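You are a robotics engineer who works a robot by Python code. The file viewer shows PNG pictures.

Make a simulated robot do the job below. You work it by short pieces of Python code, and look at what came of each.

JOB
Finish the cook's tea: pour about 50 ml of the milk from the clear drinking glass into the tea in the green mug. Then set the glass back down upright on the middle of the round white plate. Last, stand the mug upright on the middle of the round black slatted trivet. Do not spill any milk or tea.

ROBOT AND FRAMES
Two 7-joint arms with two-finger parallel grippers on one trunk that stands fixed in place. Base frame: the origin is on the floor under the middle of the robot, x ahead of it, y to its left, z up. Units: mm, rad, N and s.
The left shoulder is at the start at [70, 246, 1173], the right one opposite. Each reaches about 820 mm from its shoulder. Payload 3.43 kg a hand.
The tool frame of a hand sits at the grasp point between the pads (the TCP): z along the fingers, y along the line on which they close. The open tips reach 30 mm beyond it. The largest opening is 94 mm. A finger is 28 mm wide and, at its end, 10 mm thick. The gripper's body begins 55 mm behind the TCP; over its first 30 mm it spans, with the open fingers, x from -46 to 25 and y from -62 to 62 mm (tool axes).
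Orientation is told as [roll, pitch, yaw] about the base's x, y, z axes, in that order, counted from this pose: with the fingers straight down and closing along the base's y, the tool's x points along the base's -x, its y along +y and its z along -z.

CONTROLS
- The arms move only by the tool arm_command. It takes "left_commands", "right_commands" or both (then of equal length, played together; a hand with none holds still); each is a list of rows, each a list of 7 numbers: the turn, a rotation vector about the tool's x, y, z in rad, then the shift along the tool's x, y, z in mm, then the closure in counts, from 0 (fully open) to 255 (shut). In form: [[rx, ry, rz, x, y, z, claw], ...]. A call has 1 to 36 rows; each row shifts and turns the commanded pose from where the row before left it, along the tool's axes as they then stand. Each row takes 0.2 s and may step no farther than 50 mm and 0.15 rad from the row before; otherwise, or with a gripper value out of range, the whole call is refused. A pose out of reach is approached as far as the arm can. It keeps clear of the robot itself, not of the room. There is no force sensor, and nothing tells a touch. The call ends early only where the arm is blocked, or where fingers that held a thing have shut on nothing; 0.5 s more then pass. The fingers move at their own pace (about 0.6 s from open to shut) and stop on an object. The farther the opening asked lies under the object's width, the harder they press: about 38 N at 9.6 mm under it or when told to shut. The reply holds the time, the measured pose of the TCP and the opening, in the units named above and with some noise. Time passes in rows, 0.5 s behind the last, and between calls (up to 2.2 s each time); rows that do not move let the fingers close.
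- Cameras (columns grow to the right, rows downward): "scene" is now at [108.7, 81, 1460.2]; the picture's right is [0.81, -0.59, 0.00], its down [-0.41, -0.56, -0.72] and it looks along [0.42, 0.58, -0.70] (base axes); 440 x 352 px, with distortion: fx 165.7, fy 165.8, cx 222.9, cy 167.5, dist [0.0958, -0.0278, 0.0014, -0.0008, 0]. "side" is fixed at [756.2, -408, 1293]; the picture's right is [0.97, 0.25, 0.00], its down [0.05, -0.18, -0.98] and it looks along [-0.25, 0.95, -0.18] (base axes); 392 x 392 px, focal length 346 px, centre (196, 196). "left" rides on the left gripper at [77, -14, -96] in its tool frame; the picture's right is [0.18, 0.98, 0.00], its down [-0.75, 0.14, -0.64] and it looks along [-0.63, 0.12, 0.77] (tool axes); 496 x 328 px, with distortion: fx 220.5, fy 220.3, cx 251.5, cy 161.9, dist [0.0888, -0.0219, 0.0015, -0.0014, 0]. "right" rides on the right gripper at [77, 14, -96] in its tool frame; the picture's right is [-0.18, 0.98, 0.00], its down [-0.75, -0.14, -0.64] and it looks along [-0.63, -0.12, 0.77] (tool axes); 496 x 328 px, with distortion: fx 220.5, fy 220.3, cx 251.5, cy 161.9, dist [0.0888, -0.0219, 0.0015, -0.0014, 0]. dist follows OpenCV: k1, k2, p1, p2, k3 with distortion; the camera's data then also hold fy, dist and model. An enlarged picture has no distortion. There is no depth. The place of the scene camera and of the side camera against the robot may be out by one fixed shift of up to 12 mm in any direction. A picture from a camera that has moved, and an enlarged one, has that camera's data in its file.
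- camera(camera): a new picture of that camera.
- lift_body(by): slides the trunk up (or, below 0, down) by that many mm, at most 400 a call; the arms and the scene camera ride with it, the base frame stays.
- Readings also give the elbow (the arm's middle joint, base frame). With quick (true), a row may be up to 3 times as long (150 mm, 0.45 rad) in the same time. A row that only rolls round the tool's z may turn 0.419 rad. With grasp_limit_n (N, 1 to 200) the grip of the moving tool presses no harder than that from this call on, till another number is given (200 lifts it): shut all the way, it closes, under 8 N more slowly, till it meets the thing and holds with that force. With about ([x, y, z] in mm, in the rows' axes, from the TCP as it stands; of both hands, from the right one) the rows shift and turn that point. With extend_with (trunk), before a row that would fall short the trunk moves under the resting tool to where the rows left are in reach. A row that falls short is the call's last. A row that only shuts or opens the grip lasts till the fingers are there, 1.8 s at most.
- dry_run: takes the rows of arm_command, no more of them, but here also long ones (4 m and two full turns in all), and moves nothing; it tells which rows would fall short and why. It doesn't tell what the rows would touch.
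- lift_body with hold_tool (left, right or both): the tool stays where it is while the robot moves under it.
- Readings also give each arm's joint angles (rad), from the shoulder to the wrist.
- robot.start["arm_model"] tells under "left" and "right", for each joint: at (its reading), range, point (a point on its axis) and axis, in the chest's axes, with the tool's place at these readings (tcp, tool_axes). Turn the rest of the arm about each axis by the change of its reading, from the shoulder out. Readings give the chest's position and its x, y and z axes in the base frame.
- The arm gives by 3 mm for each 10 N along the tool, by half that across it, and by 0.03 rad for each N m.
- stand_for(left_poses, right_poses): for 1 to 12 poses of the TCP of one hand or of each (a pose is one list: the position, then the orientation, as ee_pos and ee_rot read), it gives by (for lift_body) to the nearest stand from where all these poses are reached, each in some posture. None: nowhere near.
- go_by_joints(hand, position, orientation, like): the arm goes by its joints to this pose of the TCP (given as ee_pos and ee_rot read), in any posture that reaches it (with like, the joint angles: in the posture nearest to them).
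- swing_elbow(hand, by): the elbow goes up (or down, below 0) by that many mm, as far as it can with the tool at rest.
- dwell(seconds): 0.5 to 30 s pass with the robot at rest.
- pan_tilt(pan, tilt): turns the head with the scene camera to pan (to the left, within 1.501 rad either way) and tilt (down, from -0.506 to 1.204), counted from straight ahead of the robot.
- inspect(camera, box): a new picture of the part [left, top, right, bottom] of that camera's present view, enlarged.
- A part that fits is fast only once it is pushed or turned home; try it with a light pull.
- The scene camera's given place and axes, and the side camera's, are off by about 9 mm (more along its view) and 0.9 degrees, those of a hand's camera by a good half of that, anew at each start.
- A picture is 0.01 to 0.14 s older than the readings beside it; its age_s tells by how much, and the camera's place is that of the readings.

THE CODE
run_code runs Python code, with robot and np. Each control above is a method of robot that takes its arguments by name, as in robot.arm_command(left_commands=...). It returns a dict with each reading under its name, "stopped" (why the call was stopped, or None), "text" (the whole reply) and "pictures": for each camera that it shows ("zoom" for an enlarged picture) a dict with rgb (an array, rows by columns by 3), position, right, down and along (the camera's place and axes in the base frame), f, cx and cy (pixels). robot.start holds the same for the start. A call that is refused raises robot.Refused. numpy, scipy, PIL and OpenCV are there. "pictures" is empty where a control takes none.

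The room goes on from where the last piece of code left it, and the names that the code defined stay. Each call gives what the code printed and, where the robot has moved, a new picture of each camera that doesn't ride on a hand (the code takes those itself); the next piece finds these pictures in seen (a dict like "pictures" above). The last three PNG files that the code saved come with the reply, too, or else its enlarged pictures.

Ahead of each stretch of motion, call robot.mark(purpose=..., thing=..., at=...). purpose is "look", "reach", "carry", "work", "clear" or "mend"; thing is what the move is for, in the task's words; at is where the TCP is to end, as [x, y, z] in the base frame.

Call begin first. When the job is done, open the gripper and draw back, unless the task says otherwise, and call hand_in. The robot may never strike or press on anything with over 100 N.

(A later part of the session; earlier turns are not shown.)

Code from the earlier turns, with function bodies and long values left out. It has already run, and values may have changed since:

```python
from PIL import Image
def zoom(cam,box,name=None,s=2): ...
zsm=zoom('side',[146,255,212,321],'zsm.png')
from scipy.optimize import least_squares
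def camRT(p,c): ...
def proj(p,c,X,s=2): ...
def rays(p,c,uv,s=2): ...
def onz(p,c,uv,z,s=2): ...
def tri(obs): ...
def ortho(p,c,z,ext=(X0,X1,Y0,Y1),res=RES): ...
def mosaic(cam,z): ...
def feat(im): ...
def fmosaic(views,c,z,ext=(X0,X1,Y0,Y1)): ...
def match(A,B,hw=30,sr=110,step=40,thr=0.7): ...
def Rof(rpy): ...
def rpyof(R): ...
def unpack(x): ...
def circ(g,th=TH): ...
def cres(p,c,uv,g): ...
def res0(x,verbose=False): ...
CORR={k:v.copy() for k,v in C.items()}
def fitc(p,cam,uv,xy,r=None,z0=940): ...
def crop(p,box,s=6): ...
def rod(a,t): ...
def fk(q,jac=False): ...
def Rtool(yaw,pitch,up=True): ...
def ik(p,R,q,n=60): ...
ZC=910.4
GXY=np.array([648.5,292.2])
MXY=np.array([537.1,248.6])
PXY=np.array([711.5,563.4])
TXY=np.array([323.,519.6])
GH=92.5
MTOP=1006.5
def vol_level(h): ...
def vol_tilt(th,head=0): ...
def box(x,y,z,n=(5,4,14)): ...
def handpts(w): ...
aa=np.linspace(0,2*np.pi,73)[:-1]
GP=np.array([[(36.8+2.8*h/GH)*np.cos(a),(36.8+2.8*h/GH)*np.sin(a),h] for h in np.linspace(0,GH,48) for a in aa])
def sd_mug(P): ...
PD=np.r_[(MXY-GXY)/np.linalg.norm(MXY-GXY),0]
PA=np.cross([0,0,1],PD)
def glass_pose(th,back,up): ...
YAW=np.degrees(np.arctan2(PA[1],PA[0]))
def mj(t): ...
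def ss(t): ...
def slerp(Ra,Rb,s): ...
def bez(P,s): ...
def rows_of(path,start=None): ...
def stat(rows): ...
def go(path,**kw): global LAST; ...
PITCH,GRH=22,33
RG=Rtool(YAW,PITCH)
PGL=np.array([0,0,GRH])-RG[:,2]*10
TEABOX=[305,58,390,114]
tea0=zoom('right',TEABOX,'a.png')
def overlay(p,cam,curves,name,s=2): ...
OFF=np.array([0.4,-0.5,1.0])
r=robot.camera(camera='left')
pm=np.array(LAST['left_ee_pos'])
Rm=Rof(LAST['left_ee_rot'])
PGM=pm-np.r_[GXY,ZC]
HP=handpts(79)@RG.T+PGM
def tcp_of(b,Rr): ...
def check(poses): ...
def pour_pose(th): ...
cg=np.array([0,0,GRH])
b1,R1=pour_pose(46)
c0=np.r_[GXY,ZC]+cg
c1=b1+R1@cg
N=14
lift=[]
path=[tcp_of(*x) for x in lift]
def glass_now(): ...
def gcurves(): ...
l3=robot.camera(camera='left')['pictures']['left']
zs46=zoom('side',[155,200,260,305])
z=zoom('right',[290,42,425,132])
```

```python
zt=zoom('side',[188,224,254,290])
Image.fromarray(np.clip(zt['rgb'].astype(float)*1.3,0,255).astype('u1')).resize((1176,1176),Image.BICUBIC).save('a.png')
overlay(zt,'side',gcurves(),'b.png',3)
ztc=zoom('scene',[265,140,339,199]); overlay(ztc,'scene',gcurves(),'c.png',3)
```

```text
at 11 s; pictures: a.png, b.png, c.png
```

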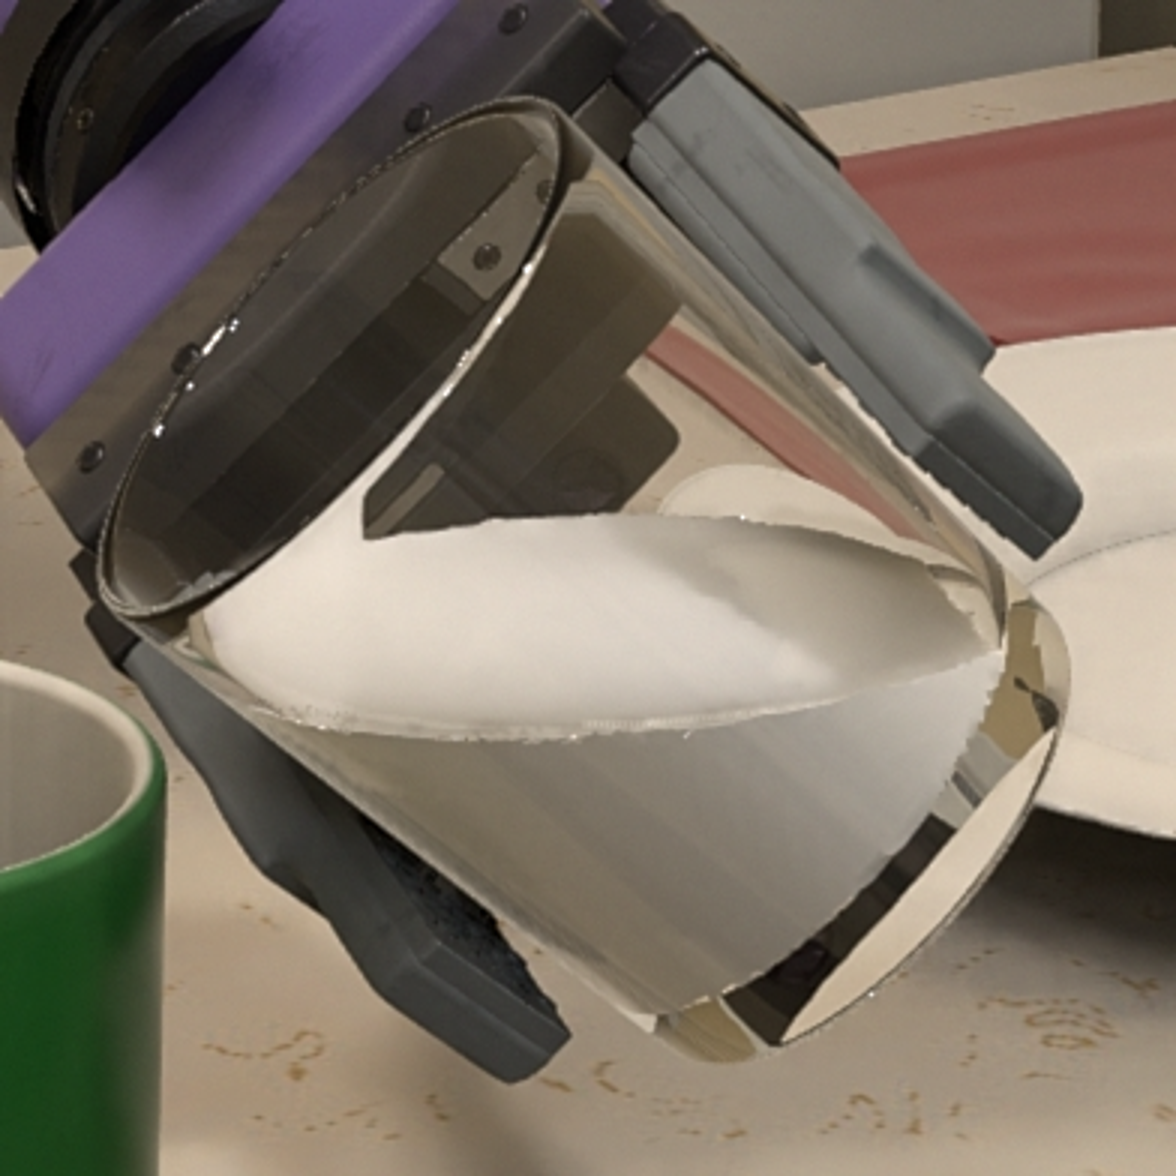

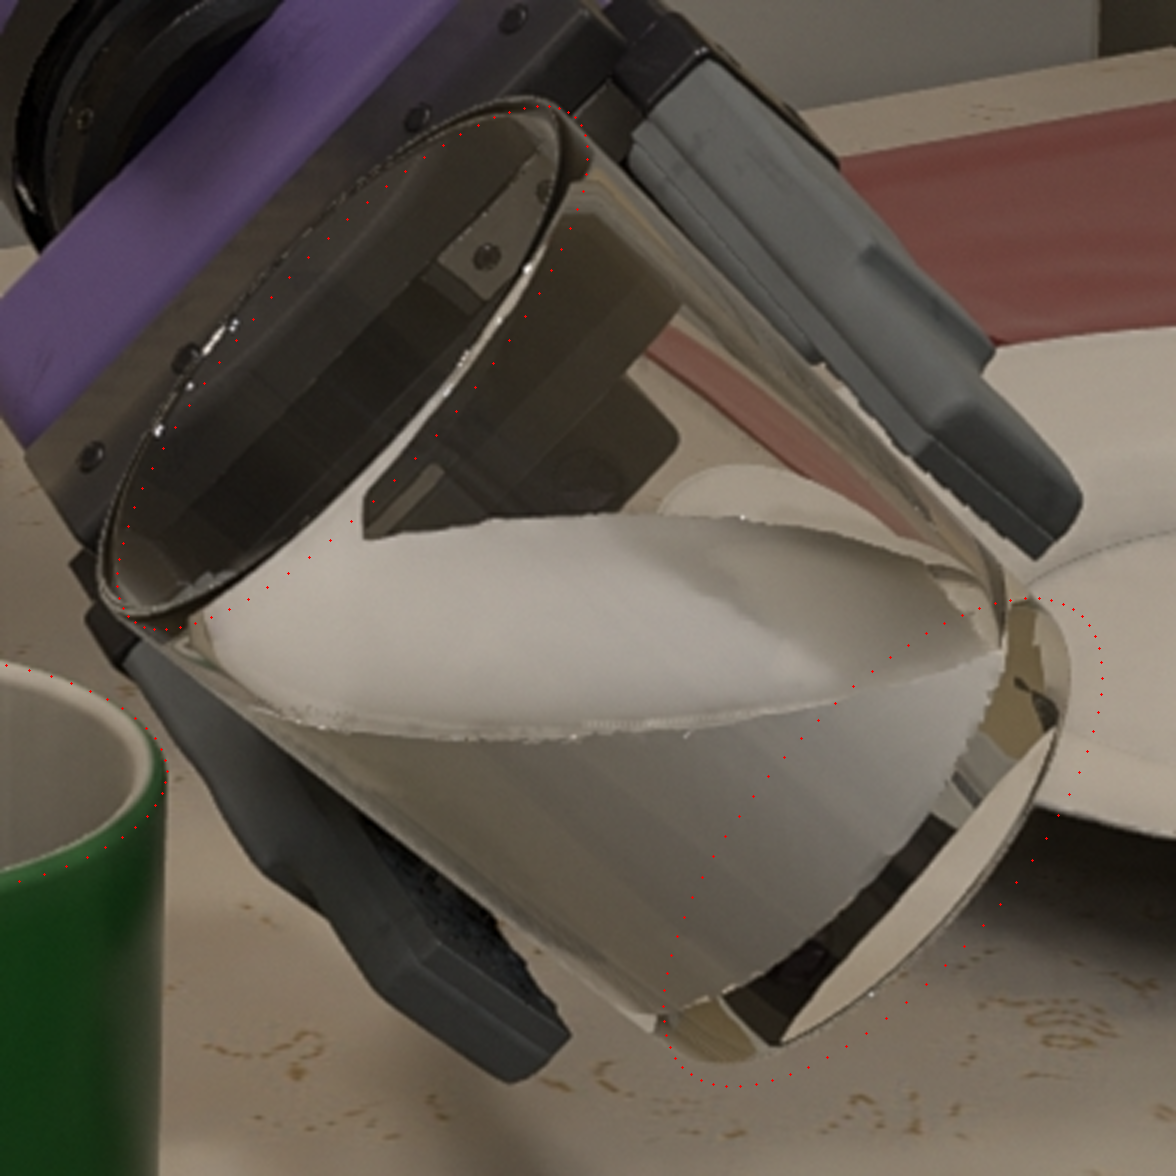

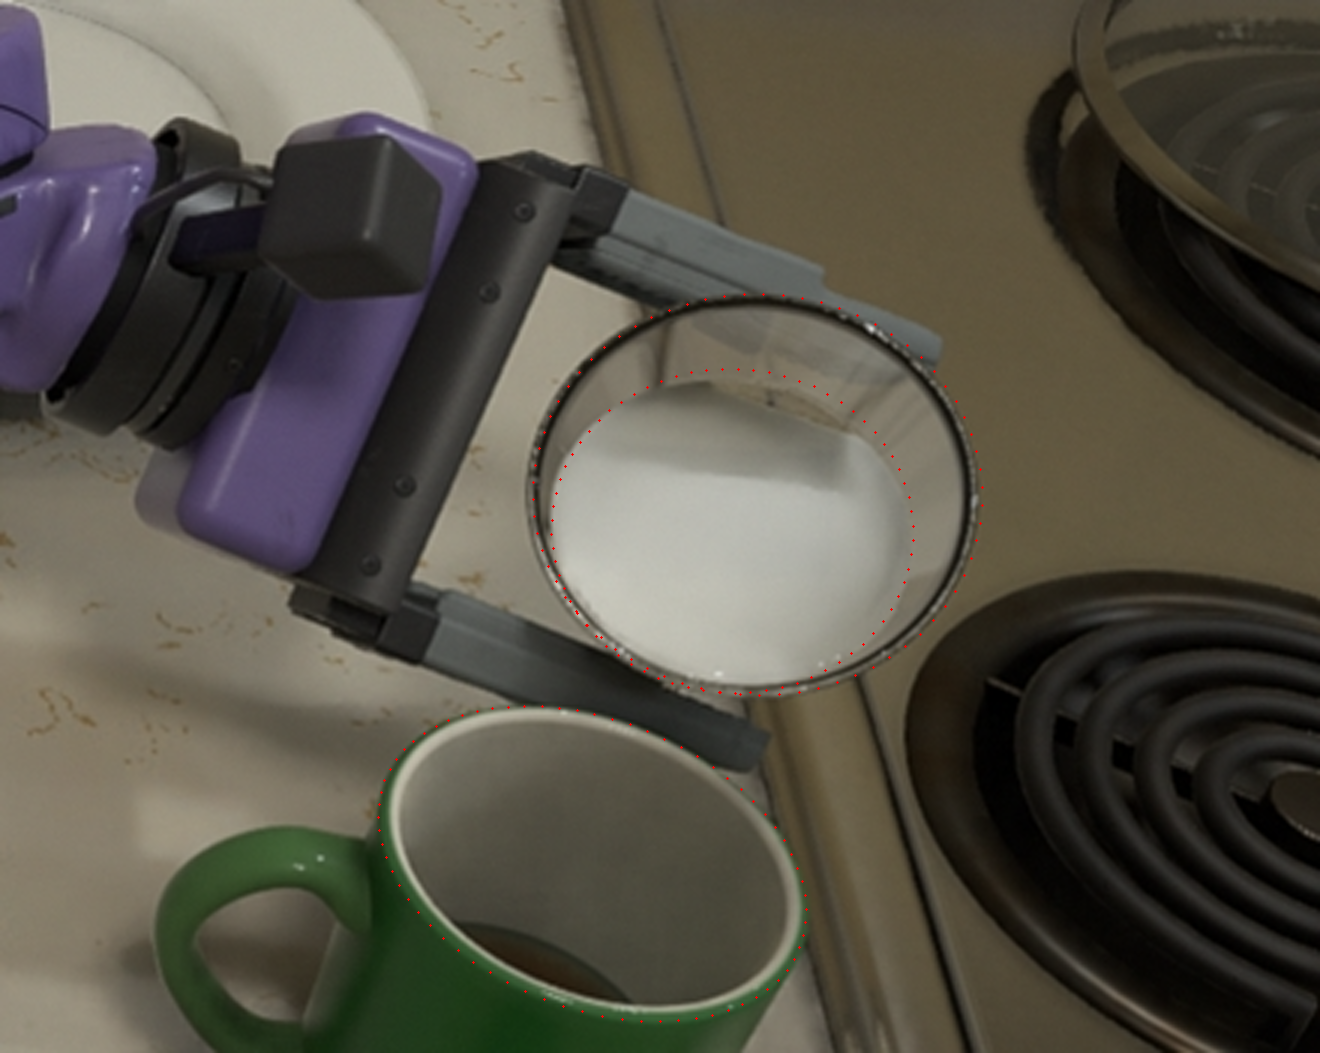

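```python
OFF=np.array([0.4,-0.3,-0.3])
path=[tcp_of(*pour_pose(t)) for t in (47,49.3,51.8,54,55.8,57.4,58.9,60.3,61.6,62.8,63.8,64.6,65)]
robot.mark(purpose='work',thing='pour about 50 ml of the milk into the green mug',at=[float(v) for v in path[-1][0]])
go(path); check([glass_now()])
tea1=zoom('right',TEABOX,'a.png')
zp1=zoom('side',[155,205,255,305],'b.png',3)
l4=robot.camera(camera='left')['pictures']['left']; overlay(l4,'left',[],'c.png')
```

```text
13 rows; max turn 0.044 max step 4.5
clock: 14.1
left_ee_pos: [611.1, 287.3, 1039.3]
left_ee_rot: [-1.395, 0.408, 0.795]
left_width: 77.8
left_joint angles: [2.285, 0.288, -0.286, 1.66, 2.218, -1.532, -0.117]
left_elbow: [298.9, 337.4, 1333.6]
right_ee_pos: [416.0, 81.8, 1329.3]
right_ee_rot: [0.001, 0.002, -0.001]
right_width: 94.1
right_joint angles: [2.525, -0.141, 1.262, 0.885, 1.681, 2.377, -3.007]
right_elbow: [241.0, -175.8, 1398.6]
left joints allow a turn about the tool's z of: [3.142, -3.142]
trunk travel left (down, up): [-753.0, 87.0]
chest position: [0.4, 0.2, 1173.0]
chest axes: [[1.0, 0.0, -0.0007], [0.0, 1.0, -0.0003], [0.0007, 0.0003, 1.0]]
head pan, tilt: [0.944, 0.771]
err [ 0.217 -0.53   0.462] [-0.114  0.323  0.084]
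tilt 64.8 back 17.7 up 20.9 | glass-mug 9.4 hand-mug 5.8 | low glass 79.2 hand 63.3
at 15 s; pictures: scene, side, a.png, b.png, c.png
```

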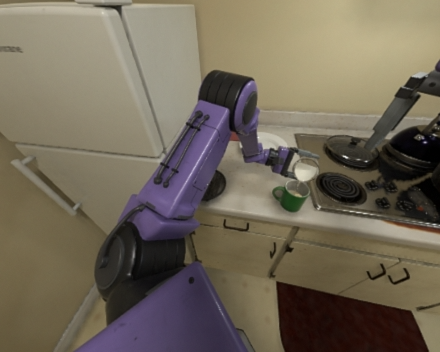

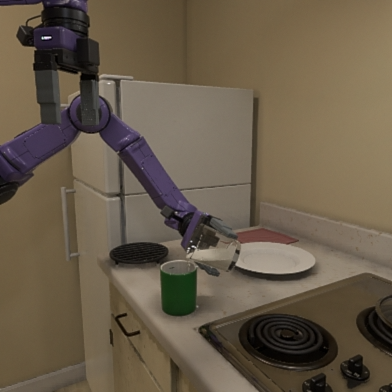

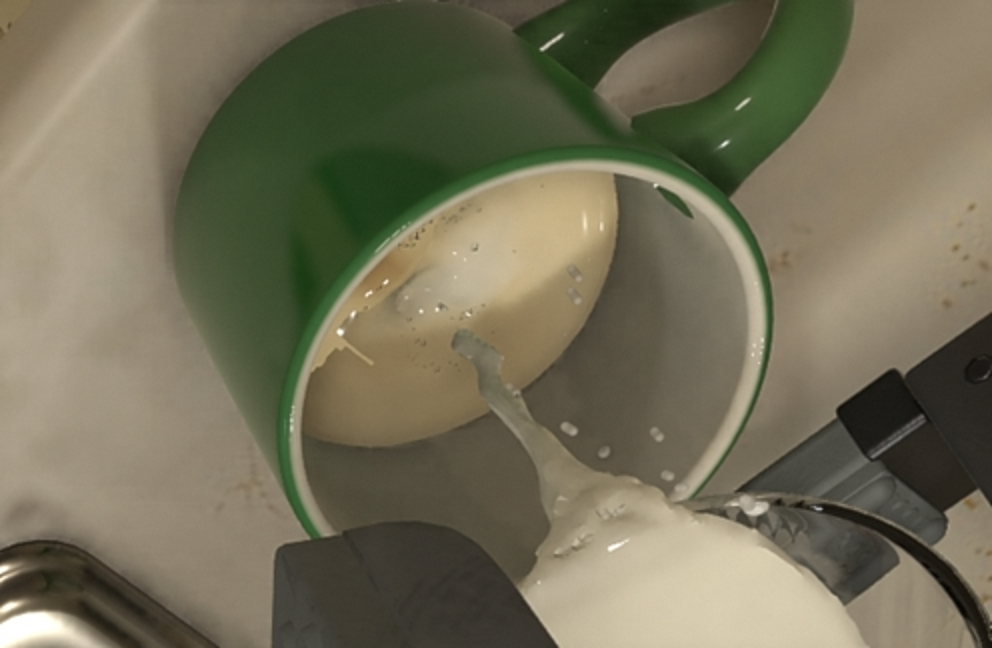

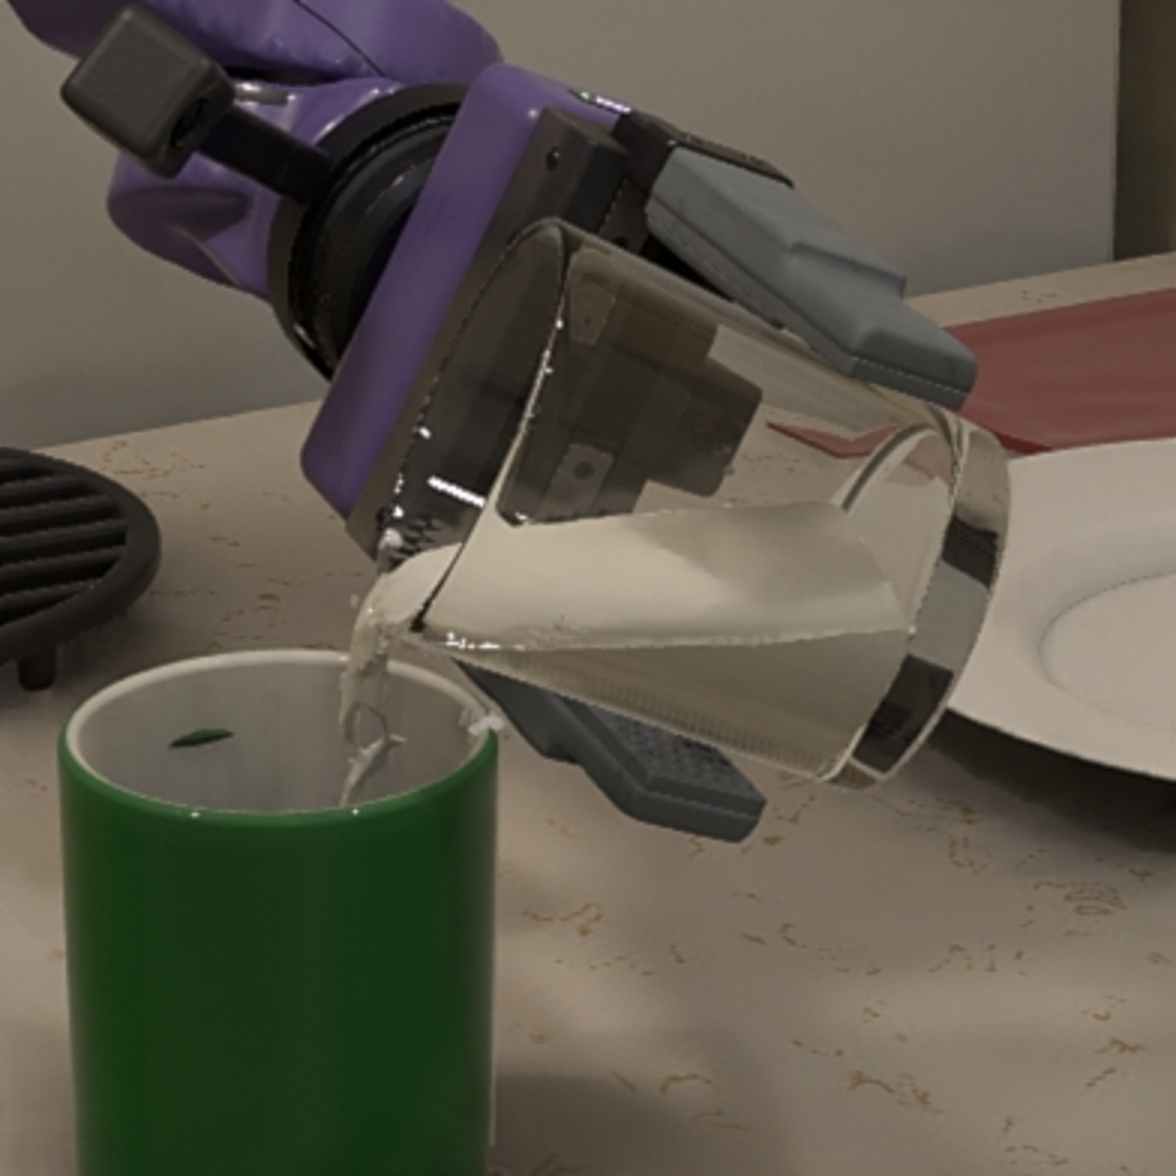

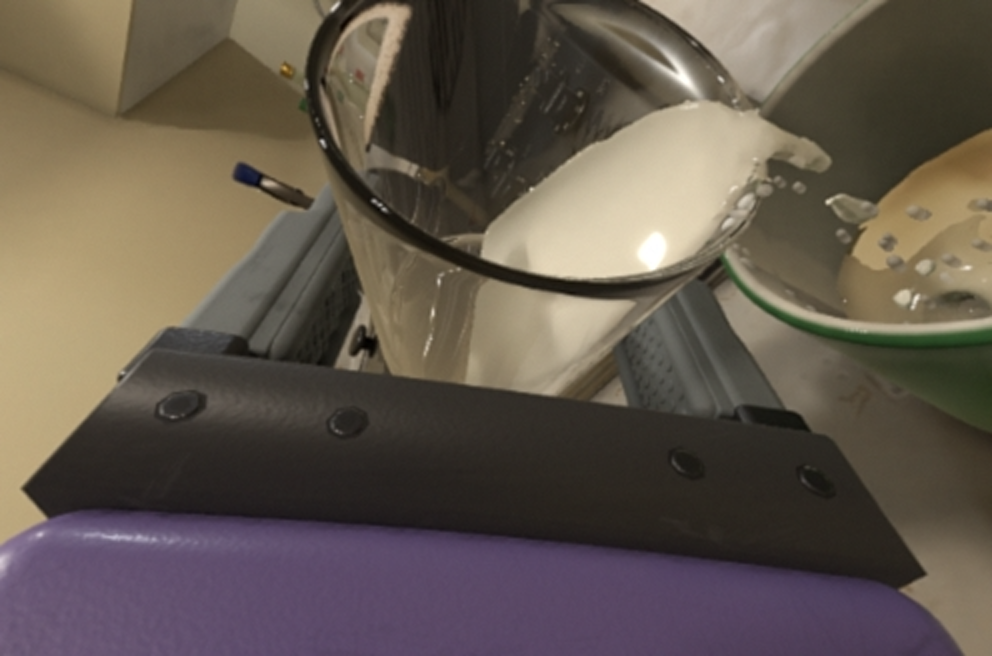

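```python
tea2=zoom('right',TEABOX,'a.png')
zp2=zoom('side',[150,215,260,325],'b.png',3)
l5=robot.camera(camera='left')['pictures']['left']; overlay(l5,'left',[],'c.png')
```

```text
at 18 s; pictures: a.png, b.png, c.png
```

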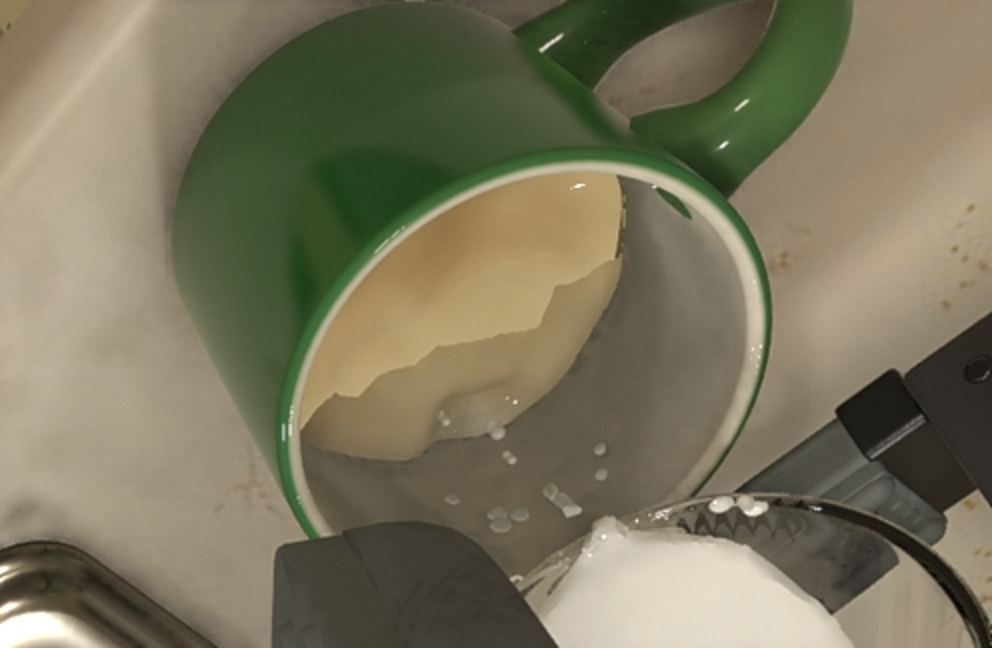

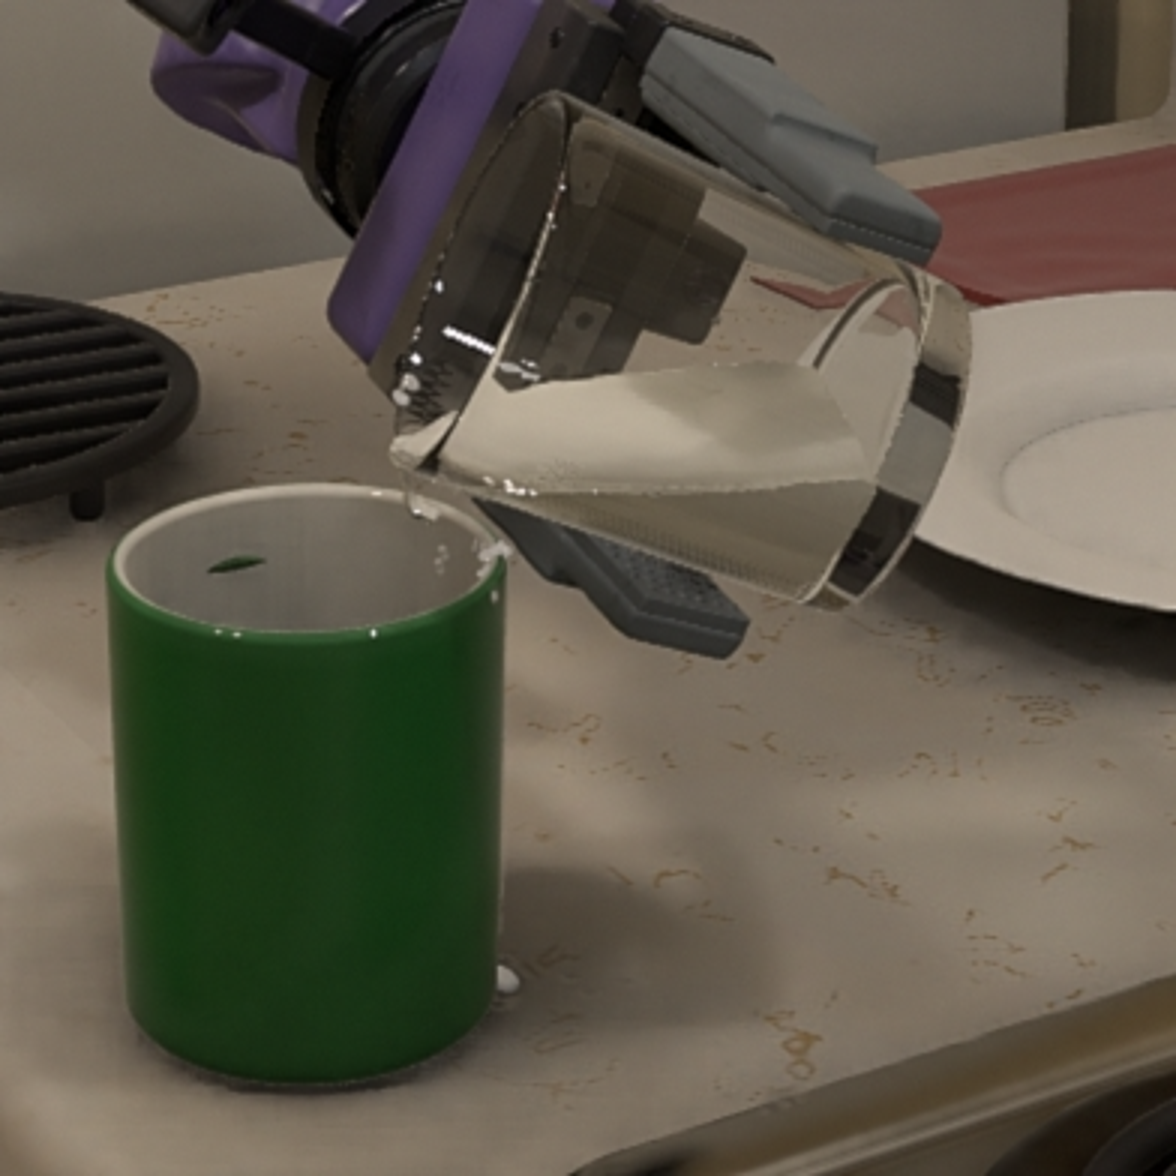

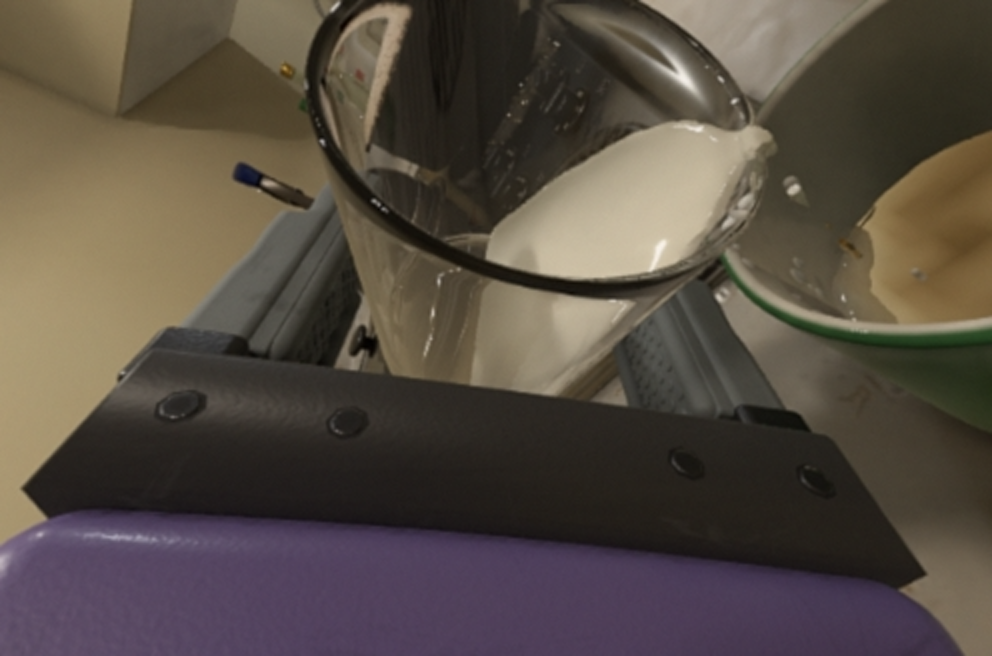

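```python
def level(p,uv,rim,r=35.):
    s=least_squares(lambda x:cres(p,CORR['right'],rim,np.r_[x,1004.85,39.66]),MXY)
    return fitc(p,'right',uv,s.x,r)[0][0]
L0=level(tea0,[(602,205),(590,280),(560,338),(520,382),(450,420),(370,434),(320,428)],[(773,315),(740,445),(660,537),(278,440),(755,235),(570,585)])
L2=level(tea2,[(622,215),(614,290),(580,352),(540,398),(420,456),(380,461),(320,451)],[(771,315),(739,444),(276,440),(753,234)])
poured=(L2-L0)*np.pi*35**2/1000; need=50-(poured+2); print(L0,L2,poured,need)
def pose2(th):
    return glass_pose(th,np.interp(th,[45,50,55,60,65,68],[34,27.5,22.5,19.5,17.5,16]),np.interp(th,[45,50,55,60,65,68],[19,21,22,21,20,17.5]))
top=[] if need<1.5 else [66.6]+[68]*int(np.clip(round((need-0.5)/1.6),1,6))+[66.3]
path=[tcp_of(*pose2(t)) for t in top+[62.5,58,54,52]]
robot.mark(purpose='work',thing='pour about 50 ml of the milk into the green mug',at=[float(v) for v in path[-1][0]])
go(path); check([glass_now()])
tea3=zoom('right',TEABOX,'a.png')
zp3=zoom('side',[150,215,260,325],'b.png',3)
l6=robot.camera(camera='left')['pictures']['left']; overlay(l6,'left',[],'c.png')
```

```text
940.96862697822 952.1884318859086 43.17886942406399 4.82113057593601
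9 rows; max turn 0.079 max step 5.1
clock: 20.1
left_ee_pos: [620.2, 292.1, 1026.1]
left_ee_rot: [-1.287, 0.605, 0.842]
left_width: 77.8
left_joint angles: [2.248, 0.302, -0.276, 1.578, 2.1, -1.482, 0.14]
left_elbow: [300.8, 342.9, 1319.8]
right_ee_pos: [416.0, 81.9, 1329.4]
right_ee_rot: [0.001, 0.002, -0.001]
right_width: 94.1
right_joint angles: [2.525, -0.141, 1.262, 0.885, 1.681, 2.377, -3.007]
right_elbow: [241.0, -175.8, 1398.6]
left joints allow a turn about the tool's z of: [3.491, -2.967]
trunk travel left (down, up): [-753.0, 87.0]
chest position: [0.4, 0.4, 1173.0]
chest axes: [[1.0, 0.0, -0.0007], [0.0, 1.0, -0.0004], [0.0007, 0.0004, 1.0]]
head pan, tilt: [0.944, 0.771]
err [0.882 0.969 0.849] [ 0.079 -0.128 -0.246]
tilt 52.3 back 26.9 up 22.2 | glass-mug 9.3 hand-mug 8.3 | low glass 63.0 hand 53.1
at 21 s; pictures: scene, side, a.png, b.png, c.png
```

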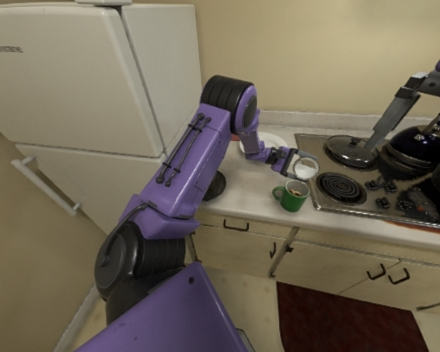

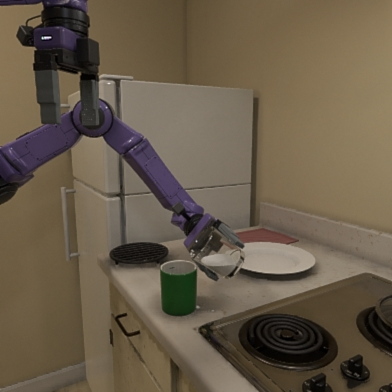

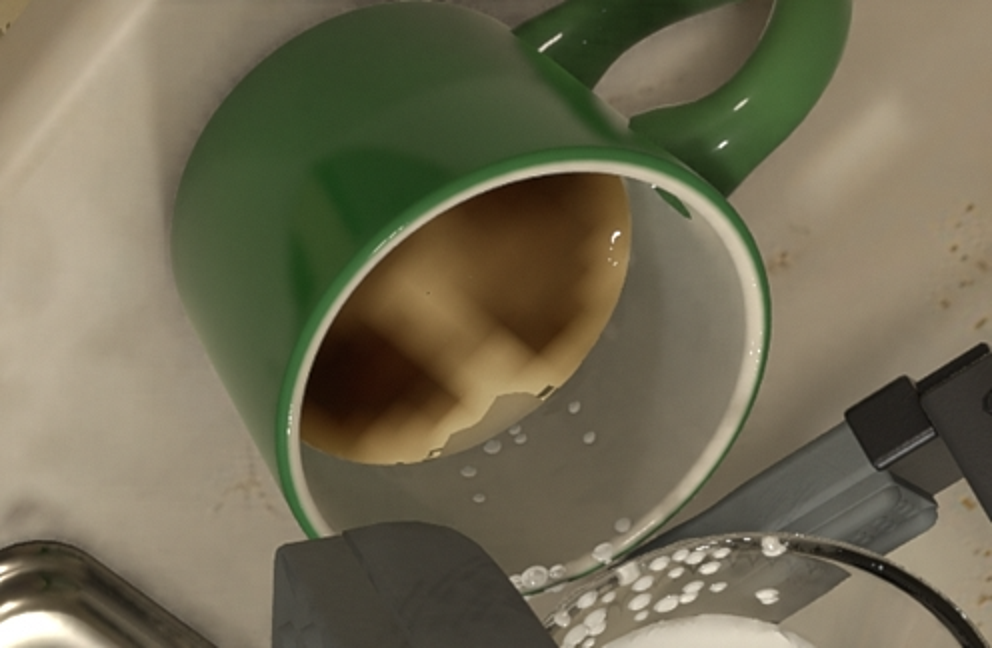

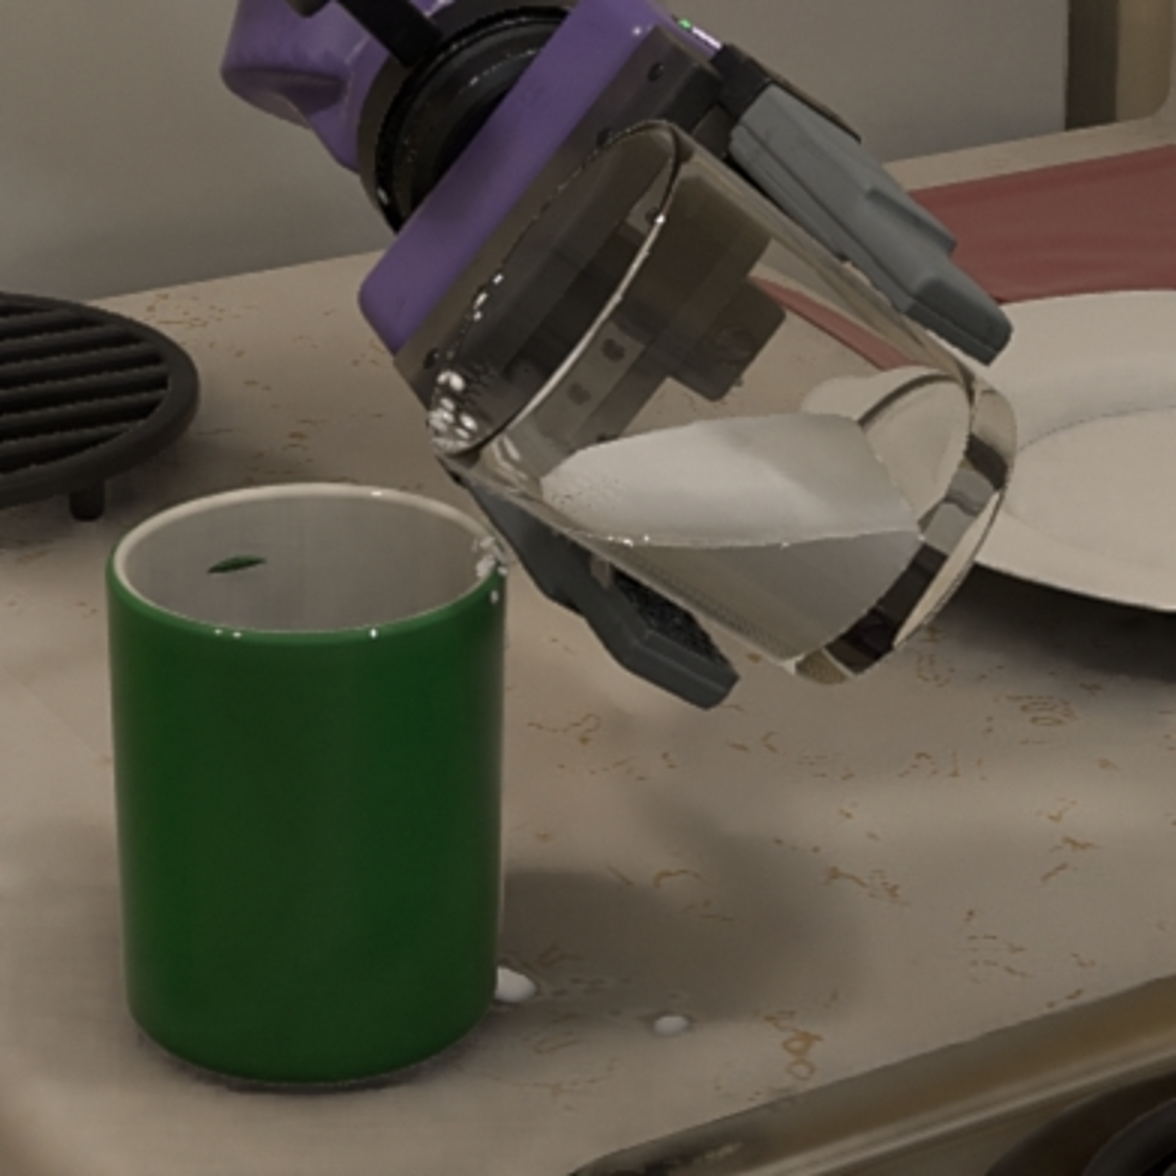

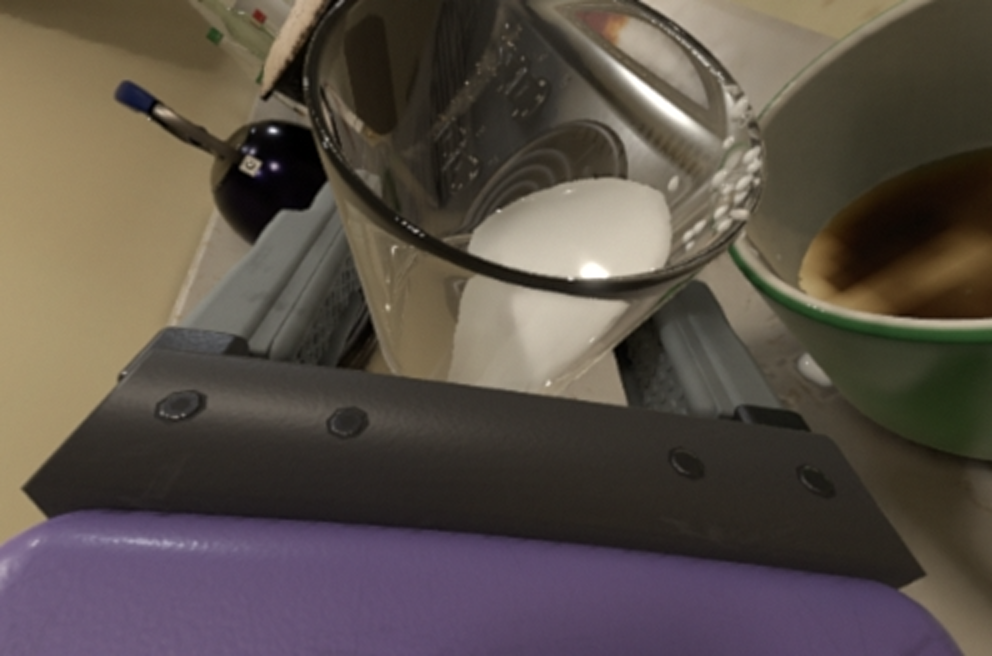

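```python
L3=level(tea3,[(631,215),(622,290),(585,360),(548,398),(480,444),(390,464),(330,455)],[(771,315),(739,444),(276,440),(753,234),(570,582)])
print(L3,(L3-L0)*np.pi*35**2/1000)
print('inner radius at rim',fitc(zsm,'side',[(186,155),(588,150),(390,80),(260,101),(520,97)],MXY,z0=1003))
tea4=zoom('right',TEABOX,'a.png')
zp4=zoom('side',[180,215,250,285],'b.png',3)
```

```text
955.3071527699533 55.181113931006074
inner radius at rim (array([1003.429,   35.951]), array([ 1.186, -1.06 ,  0.324, -0.335, -0.153]))
at 24 s; pictures: a.png, b.png
```

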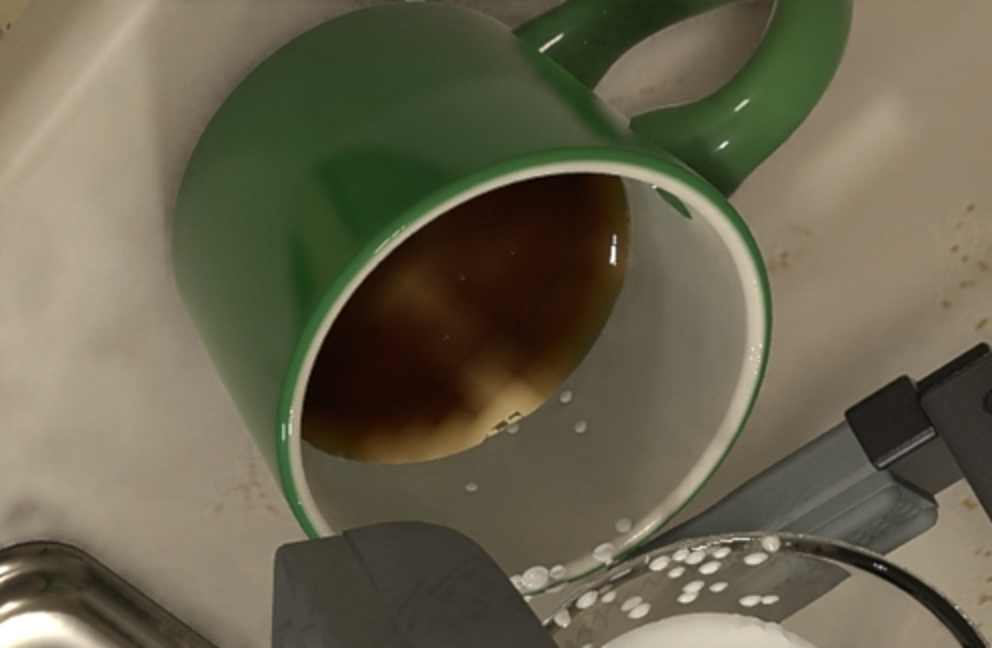

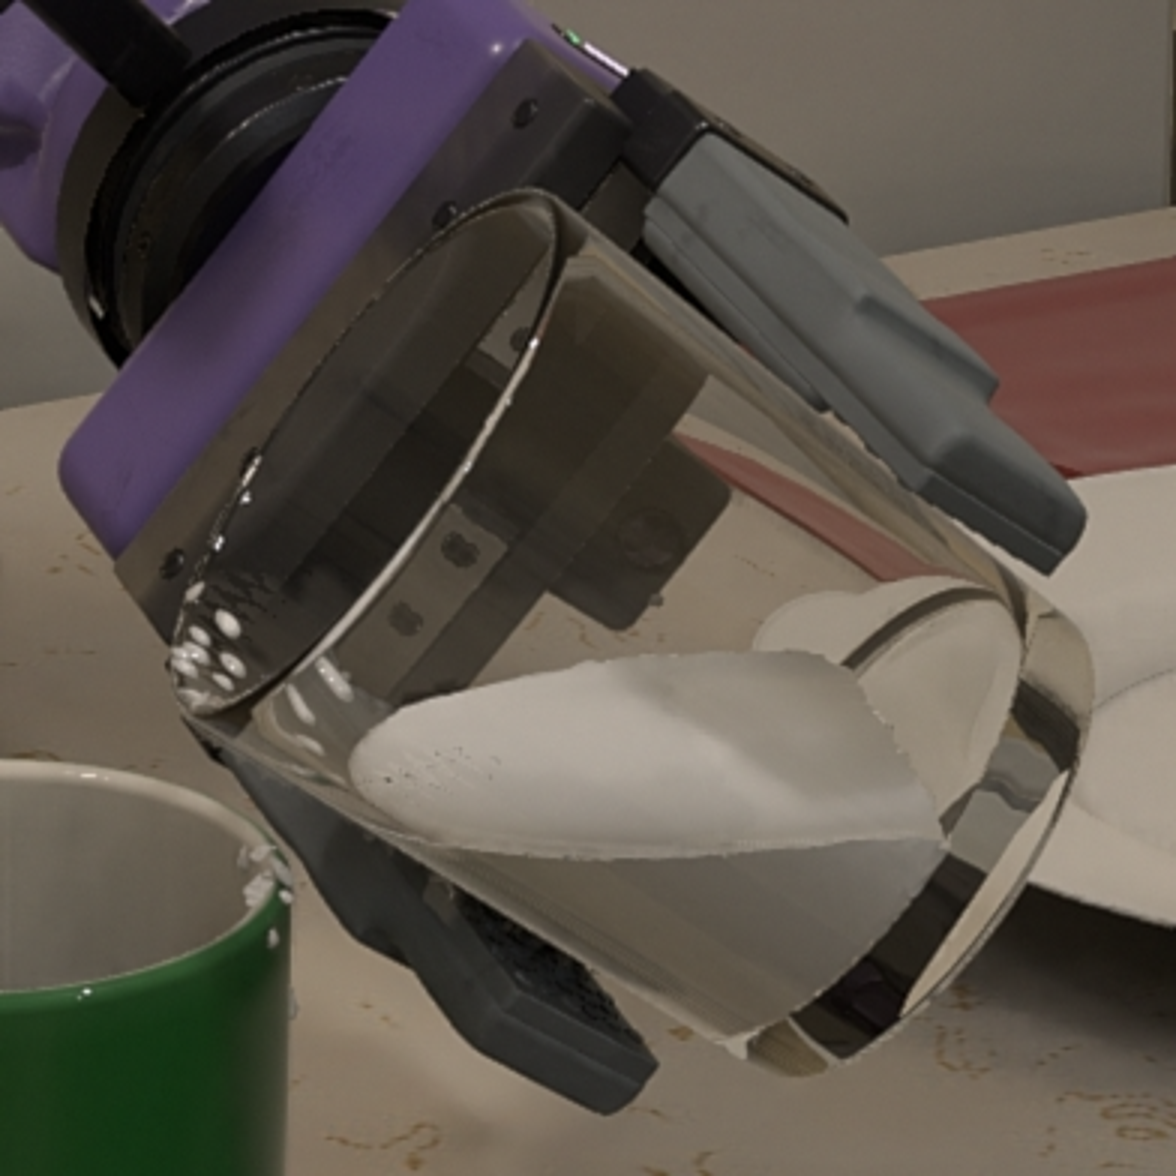

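```python
YP=-10; ZP=916.6
b0,R0_=pose2(52); c0=b0+R0_@cg; c1=np.r_[PXY,ZP-0.5]+cg
N=25; carry=[]
for k in range(1,N+1):
    t=k/N
    Rr=rod([0,0,1],np.radians((YP-YAW)*ss((t-0.12)/0.68)))@rod(PA,np.radians(52*(1-ss(t/0.48))))
    xy=bez([c0[:2],c0[:2]+[45,45],c1[:2]],ss(t/0.78))
    z=c0[2]+(c1[2]-c0[2])*ss((t-0.42)/0.58)
    carry.append((np.r_[xy,z]-Rr@cg,Rr))
check(carry[:10])
def plate_clear(P):
    r=np.linalg.norm(P[:,:2]-PXY,axis=1); return (P[:,2]-np.interp(r,[0,72,86,127,130],[ZP,ZP,929,934.5,ZC])).min().round(1)
print([(float(plate_clear(GP@Rr.T+b)),float(plate_clear(HP@Rr.T+b))) for b,Rr in carry])
OFF=np.array([0,0,0.])
path=[tcp_of(*x) for x in carry]; stat(rows_of(path))
RM=Rtool(-25,90)
extra=[(path[-1][0]-path[-1][1][:,2]*75+[0,0,20],path[-1][1],255),(np.r_[MXY,1060],RM,255),(np.r_[MXY,985],RM,255),(np.r_[TXY,1030],RM,255),(np.r_[TXY,1003],RM,255)]
q=np.array(LAST['left_joint angles'])
for p,R,c in path[::3]+extra:
    q,e,P=ik(p,R,q); print(p.round(),q.round(2),P[3].round(),P[5].round(),round(e,4))
print(robot.dry_run(left_commands=rows_of(path+extra))['text'])
```

```text
tilt 51.0 back 26.5 up 22.7 | glass-mug 8.9 hand-mug 7.1 | low glass 61.8 hand 52.7
tilt 48.1 back 29.6 up 26.1 | glass-mug 12.4 hand-mug 8.7 | low glass 61.8 hand 54.0
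tilt 43.9 back 34.8 up 31.3 | glass-mug 17.9 hand-mug 11.7 | low glass 61.9 hand 56.4
tilt 38.5 back 42.4 up 37.7 | glass-mug 25.5 hand-mug 16.2 | low glass 62.5 hand 59.7
tilt 32.4 back 52.5 up 44.7 | glass-mug 35.1 hand-mug 22.6 | low glass 63.6 hand 64.0
tilt 26.0 back 65.2 up 51.7 | glass-mug 46.8 hand-mug 32.4 | low glass 65.4 hand 69.2
tilt 19.6 back 80.3 up 58.3 | glass-mug 60.5 hand-mug 45.3 | low glass 67.8 hand 74.9
tilt 13.5 back 97.4 up 64.0 | glass-mug 76.0 hand-mug 61.0 | low glass 70.5 hand 80.7
tilt 8.1 back 115.7 up 68.6 | glass-mug 93.4 hand-mug 78.2 | low glass 73.3 hand 85.7
tilt 3.9 back 134.6 up 71.9 | glass-mug 112.5 hand-mug 97.0 | low glass 75.8 hand 89.2
[(61.8, 52.7), (61.8, 54.0), (61.9, 56.4), (62.5, 59.7), (63.6, 64.0), (65.4, 69.2), (67.8, 74.9), (70.5, 80.7), (73.3, 78.7), (75.8, 72.5), (54.4, 71.1), (52.2, 68.5), (48.4, 64.9), (44.1, 57.8), (41.4, 53.8), (45.1, 47.6), (41.4, 41.8), (33.9, 35.4), (26.5, 28.6), (19.4, 21.6), (13.0, 15.2), (7.5, 9.7), (3.3, 5.4), (0.5, 2.7), (-0.5, 1.7)]
25 rows; max turn 0.127 max step 25.4
[ 620.  292. 1026.] [ 2.24  0.3  -0.28  1.57  2.09 -1.48  0.16] [ 302.  340. 1321.] [ 504.  436. 1070.] 0.0
[ 629.  304. 1026.] [ 2.22  0.31 -0.28  1.46  1.98 -1.47  0.47] [ 305.  343. 1314.] [ 522.  451. 1082.] 0.0
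[ 646.  334. 1027.] [ 2.18  0.34 -0.3   1.33  1.89 -1.44  0.92] [ 307.  352. 1304.] [ 538.  476. 1094.] 0.0
[ 665.  389. 1028.] [ 2.14  0.4  -0.32  1.21  1.88 -1.38  1.28] [ 306.  369. 1290.] [ 541.  514. 1099.] 0.0
[ 682.  460. 1022.] [ 2.09  0.46 -0.36  1.13  1.94 -1.24  1.35] [ 305.  384. 1275.] [ 532.  552. 1093.] 0.0
[ 695.  528. 1004.] [ 1.99  0.51 -0.38  1.    2.02 -1.09  1.36] [ 307.  397. 1247.] [ 528.  583. 1075.] 0.0
[701. 564. 982.] [ 1.88  0.54 -0.36  0.89  2.08 -0.98  1.35] [ 310.  403. 1220.] [ 528.  597. 1053.] 0.0
[702. 565. 963.] [ 1.82  0.55 -0.34  0.85  2.1  -0.97  1.33] [ 312.  405. 1206.] [ 528.  596. 1034.] 0.0
[702. 565. 955.] [ 1.79  0.55 -0.32  0.84  2.11 -0.97  1.32] [ 312.  405. 1199.] [ 528.  596. 1026.] 0.0
[ 633.  577. 1003.] [ 2.17  0.59 -0.47  1.25  2.08 -1.05  1.18] [ 278.  417. 1283.] [ 460.  608. 1074.] 0.0
[ 537.  249. 1060.] [ 2.6  -0.18 -0.16  1.62  0.61 -1.19  2.84] [ 242.  198. 1402.] [ 537.  249. 1250.] 0.0
[537. 249. 985.] [ 2.46 -0.18 -0.15  1.66  0.58 -0.99  2.75] [ 273.  198. 1376.] [ 537.  249. 1175.] 0.0
[ 323.  520. 1030.] [ 2.79  0.1  -0.86  2.05  0.53 -0.93  1.9 ] [ 187.  299. 1434.] [ 323.  520. 1220.] 0.0
[ 323.  520. 1003.] [ 2.74  0.15 -0.84  2.06  0.52 -0.84  1.86] [ 198.  312. 1425.] [ 323.  520. 1193.] 0.0
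every row is in reach
at 26 s; pictures: scene, side
```

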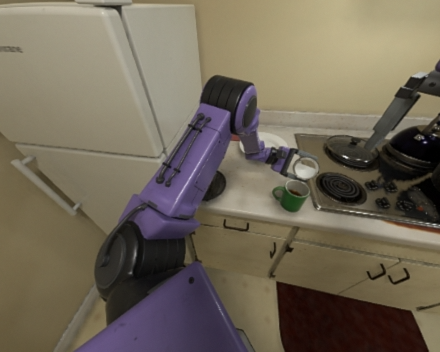

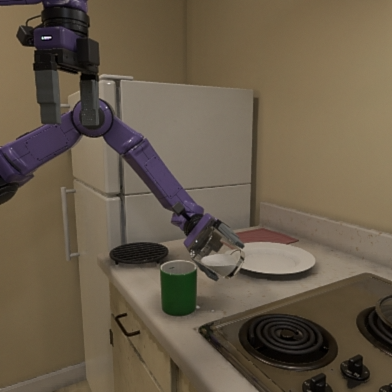

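```python
robot.mark(purpose='carry',thing='clear drinking glass to the middle of the round white plate',at=[float(v) for v in path[-1][0]])
go(path); print(glass_now())
gl=[circ([*PXY,ZP+GH-0.8,39.6],aa),circ([*PXY,ZP+0.7,35.8],aa),circ([*PXY,ZP,73.2],aa)]
zq=zoom('side',[236,212,302,278]); overlay(zq,'side',gl,'a.png',3)
z=zoom('right',[380,65,496,170]); overlay(z,'right',gl,'b.png')
l7=robot.camera(camera='left')['pictures']['left']; overlay(l7,'left',gl,'c.png')
```

```text
25 rows; max turn 0.127 max step 25.4
clock: 31.2
left_ee_pos: [701.1, 565.1, 955.6]
left_ee_rot: [-0.007, 1.186, 2.958]
left_width: 77.8
left_joint angles: [1.805, 0.541, -0.337, 0.85, 2.122, -0.976, 1.314]
left_elbow: [315.8, 401.3, 1201.8]
right_ee_pos: [416.0, 82.3, 1329.3]
right_ee_rot: [-0.001, 0.002, -0.001]
right_width: 94.1
right_joint angles: [2.525, -0.141, 1.262, 0.885, 1.681, 2.377, -3.005]
right_elbow: [242.1, -178.2, 1397.7]
left joints allow a turn about the tool's z of: [4.538, -1.745]
trunk travel left (down, up): [-753.0, 87.0]
chest position: [0.4, 0.7, 1173.2]
chest axes: [[1.0, 0.0, -0.0007], [0.0, 1.0, -0.0007], [0.0007, 0.0007, 1.0]]
head pan, tilt: [0.944, 0.771]
err [-0.5  -0.12  0.5 ] [ 0.156  0.02  -0.147]
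(array([711.065, 563.423, 917.11 ]), array([[ 0.522, -0.853, -0.002],
       [ 0.853,  0.522, -0.004],
       [ 0.005,  0.001,  1.   ]]))
at 32 s; pictures: scene, side, a.png, b.png, c.png
```

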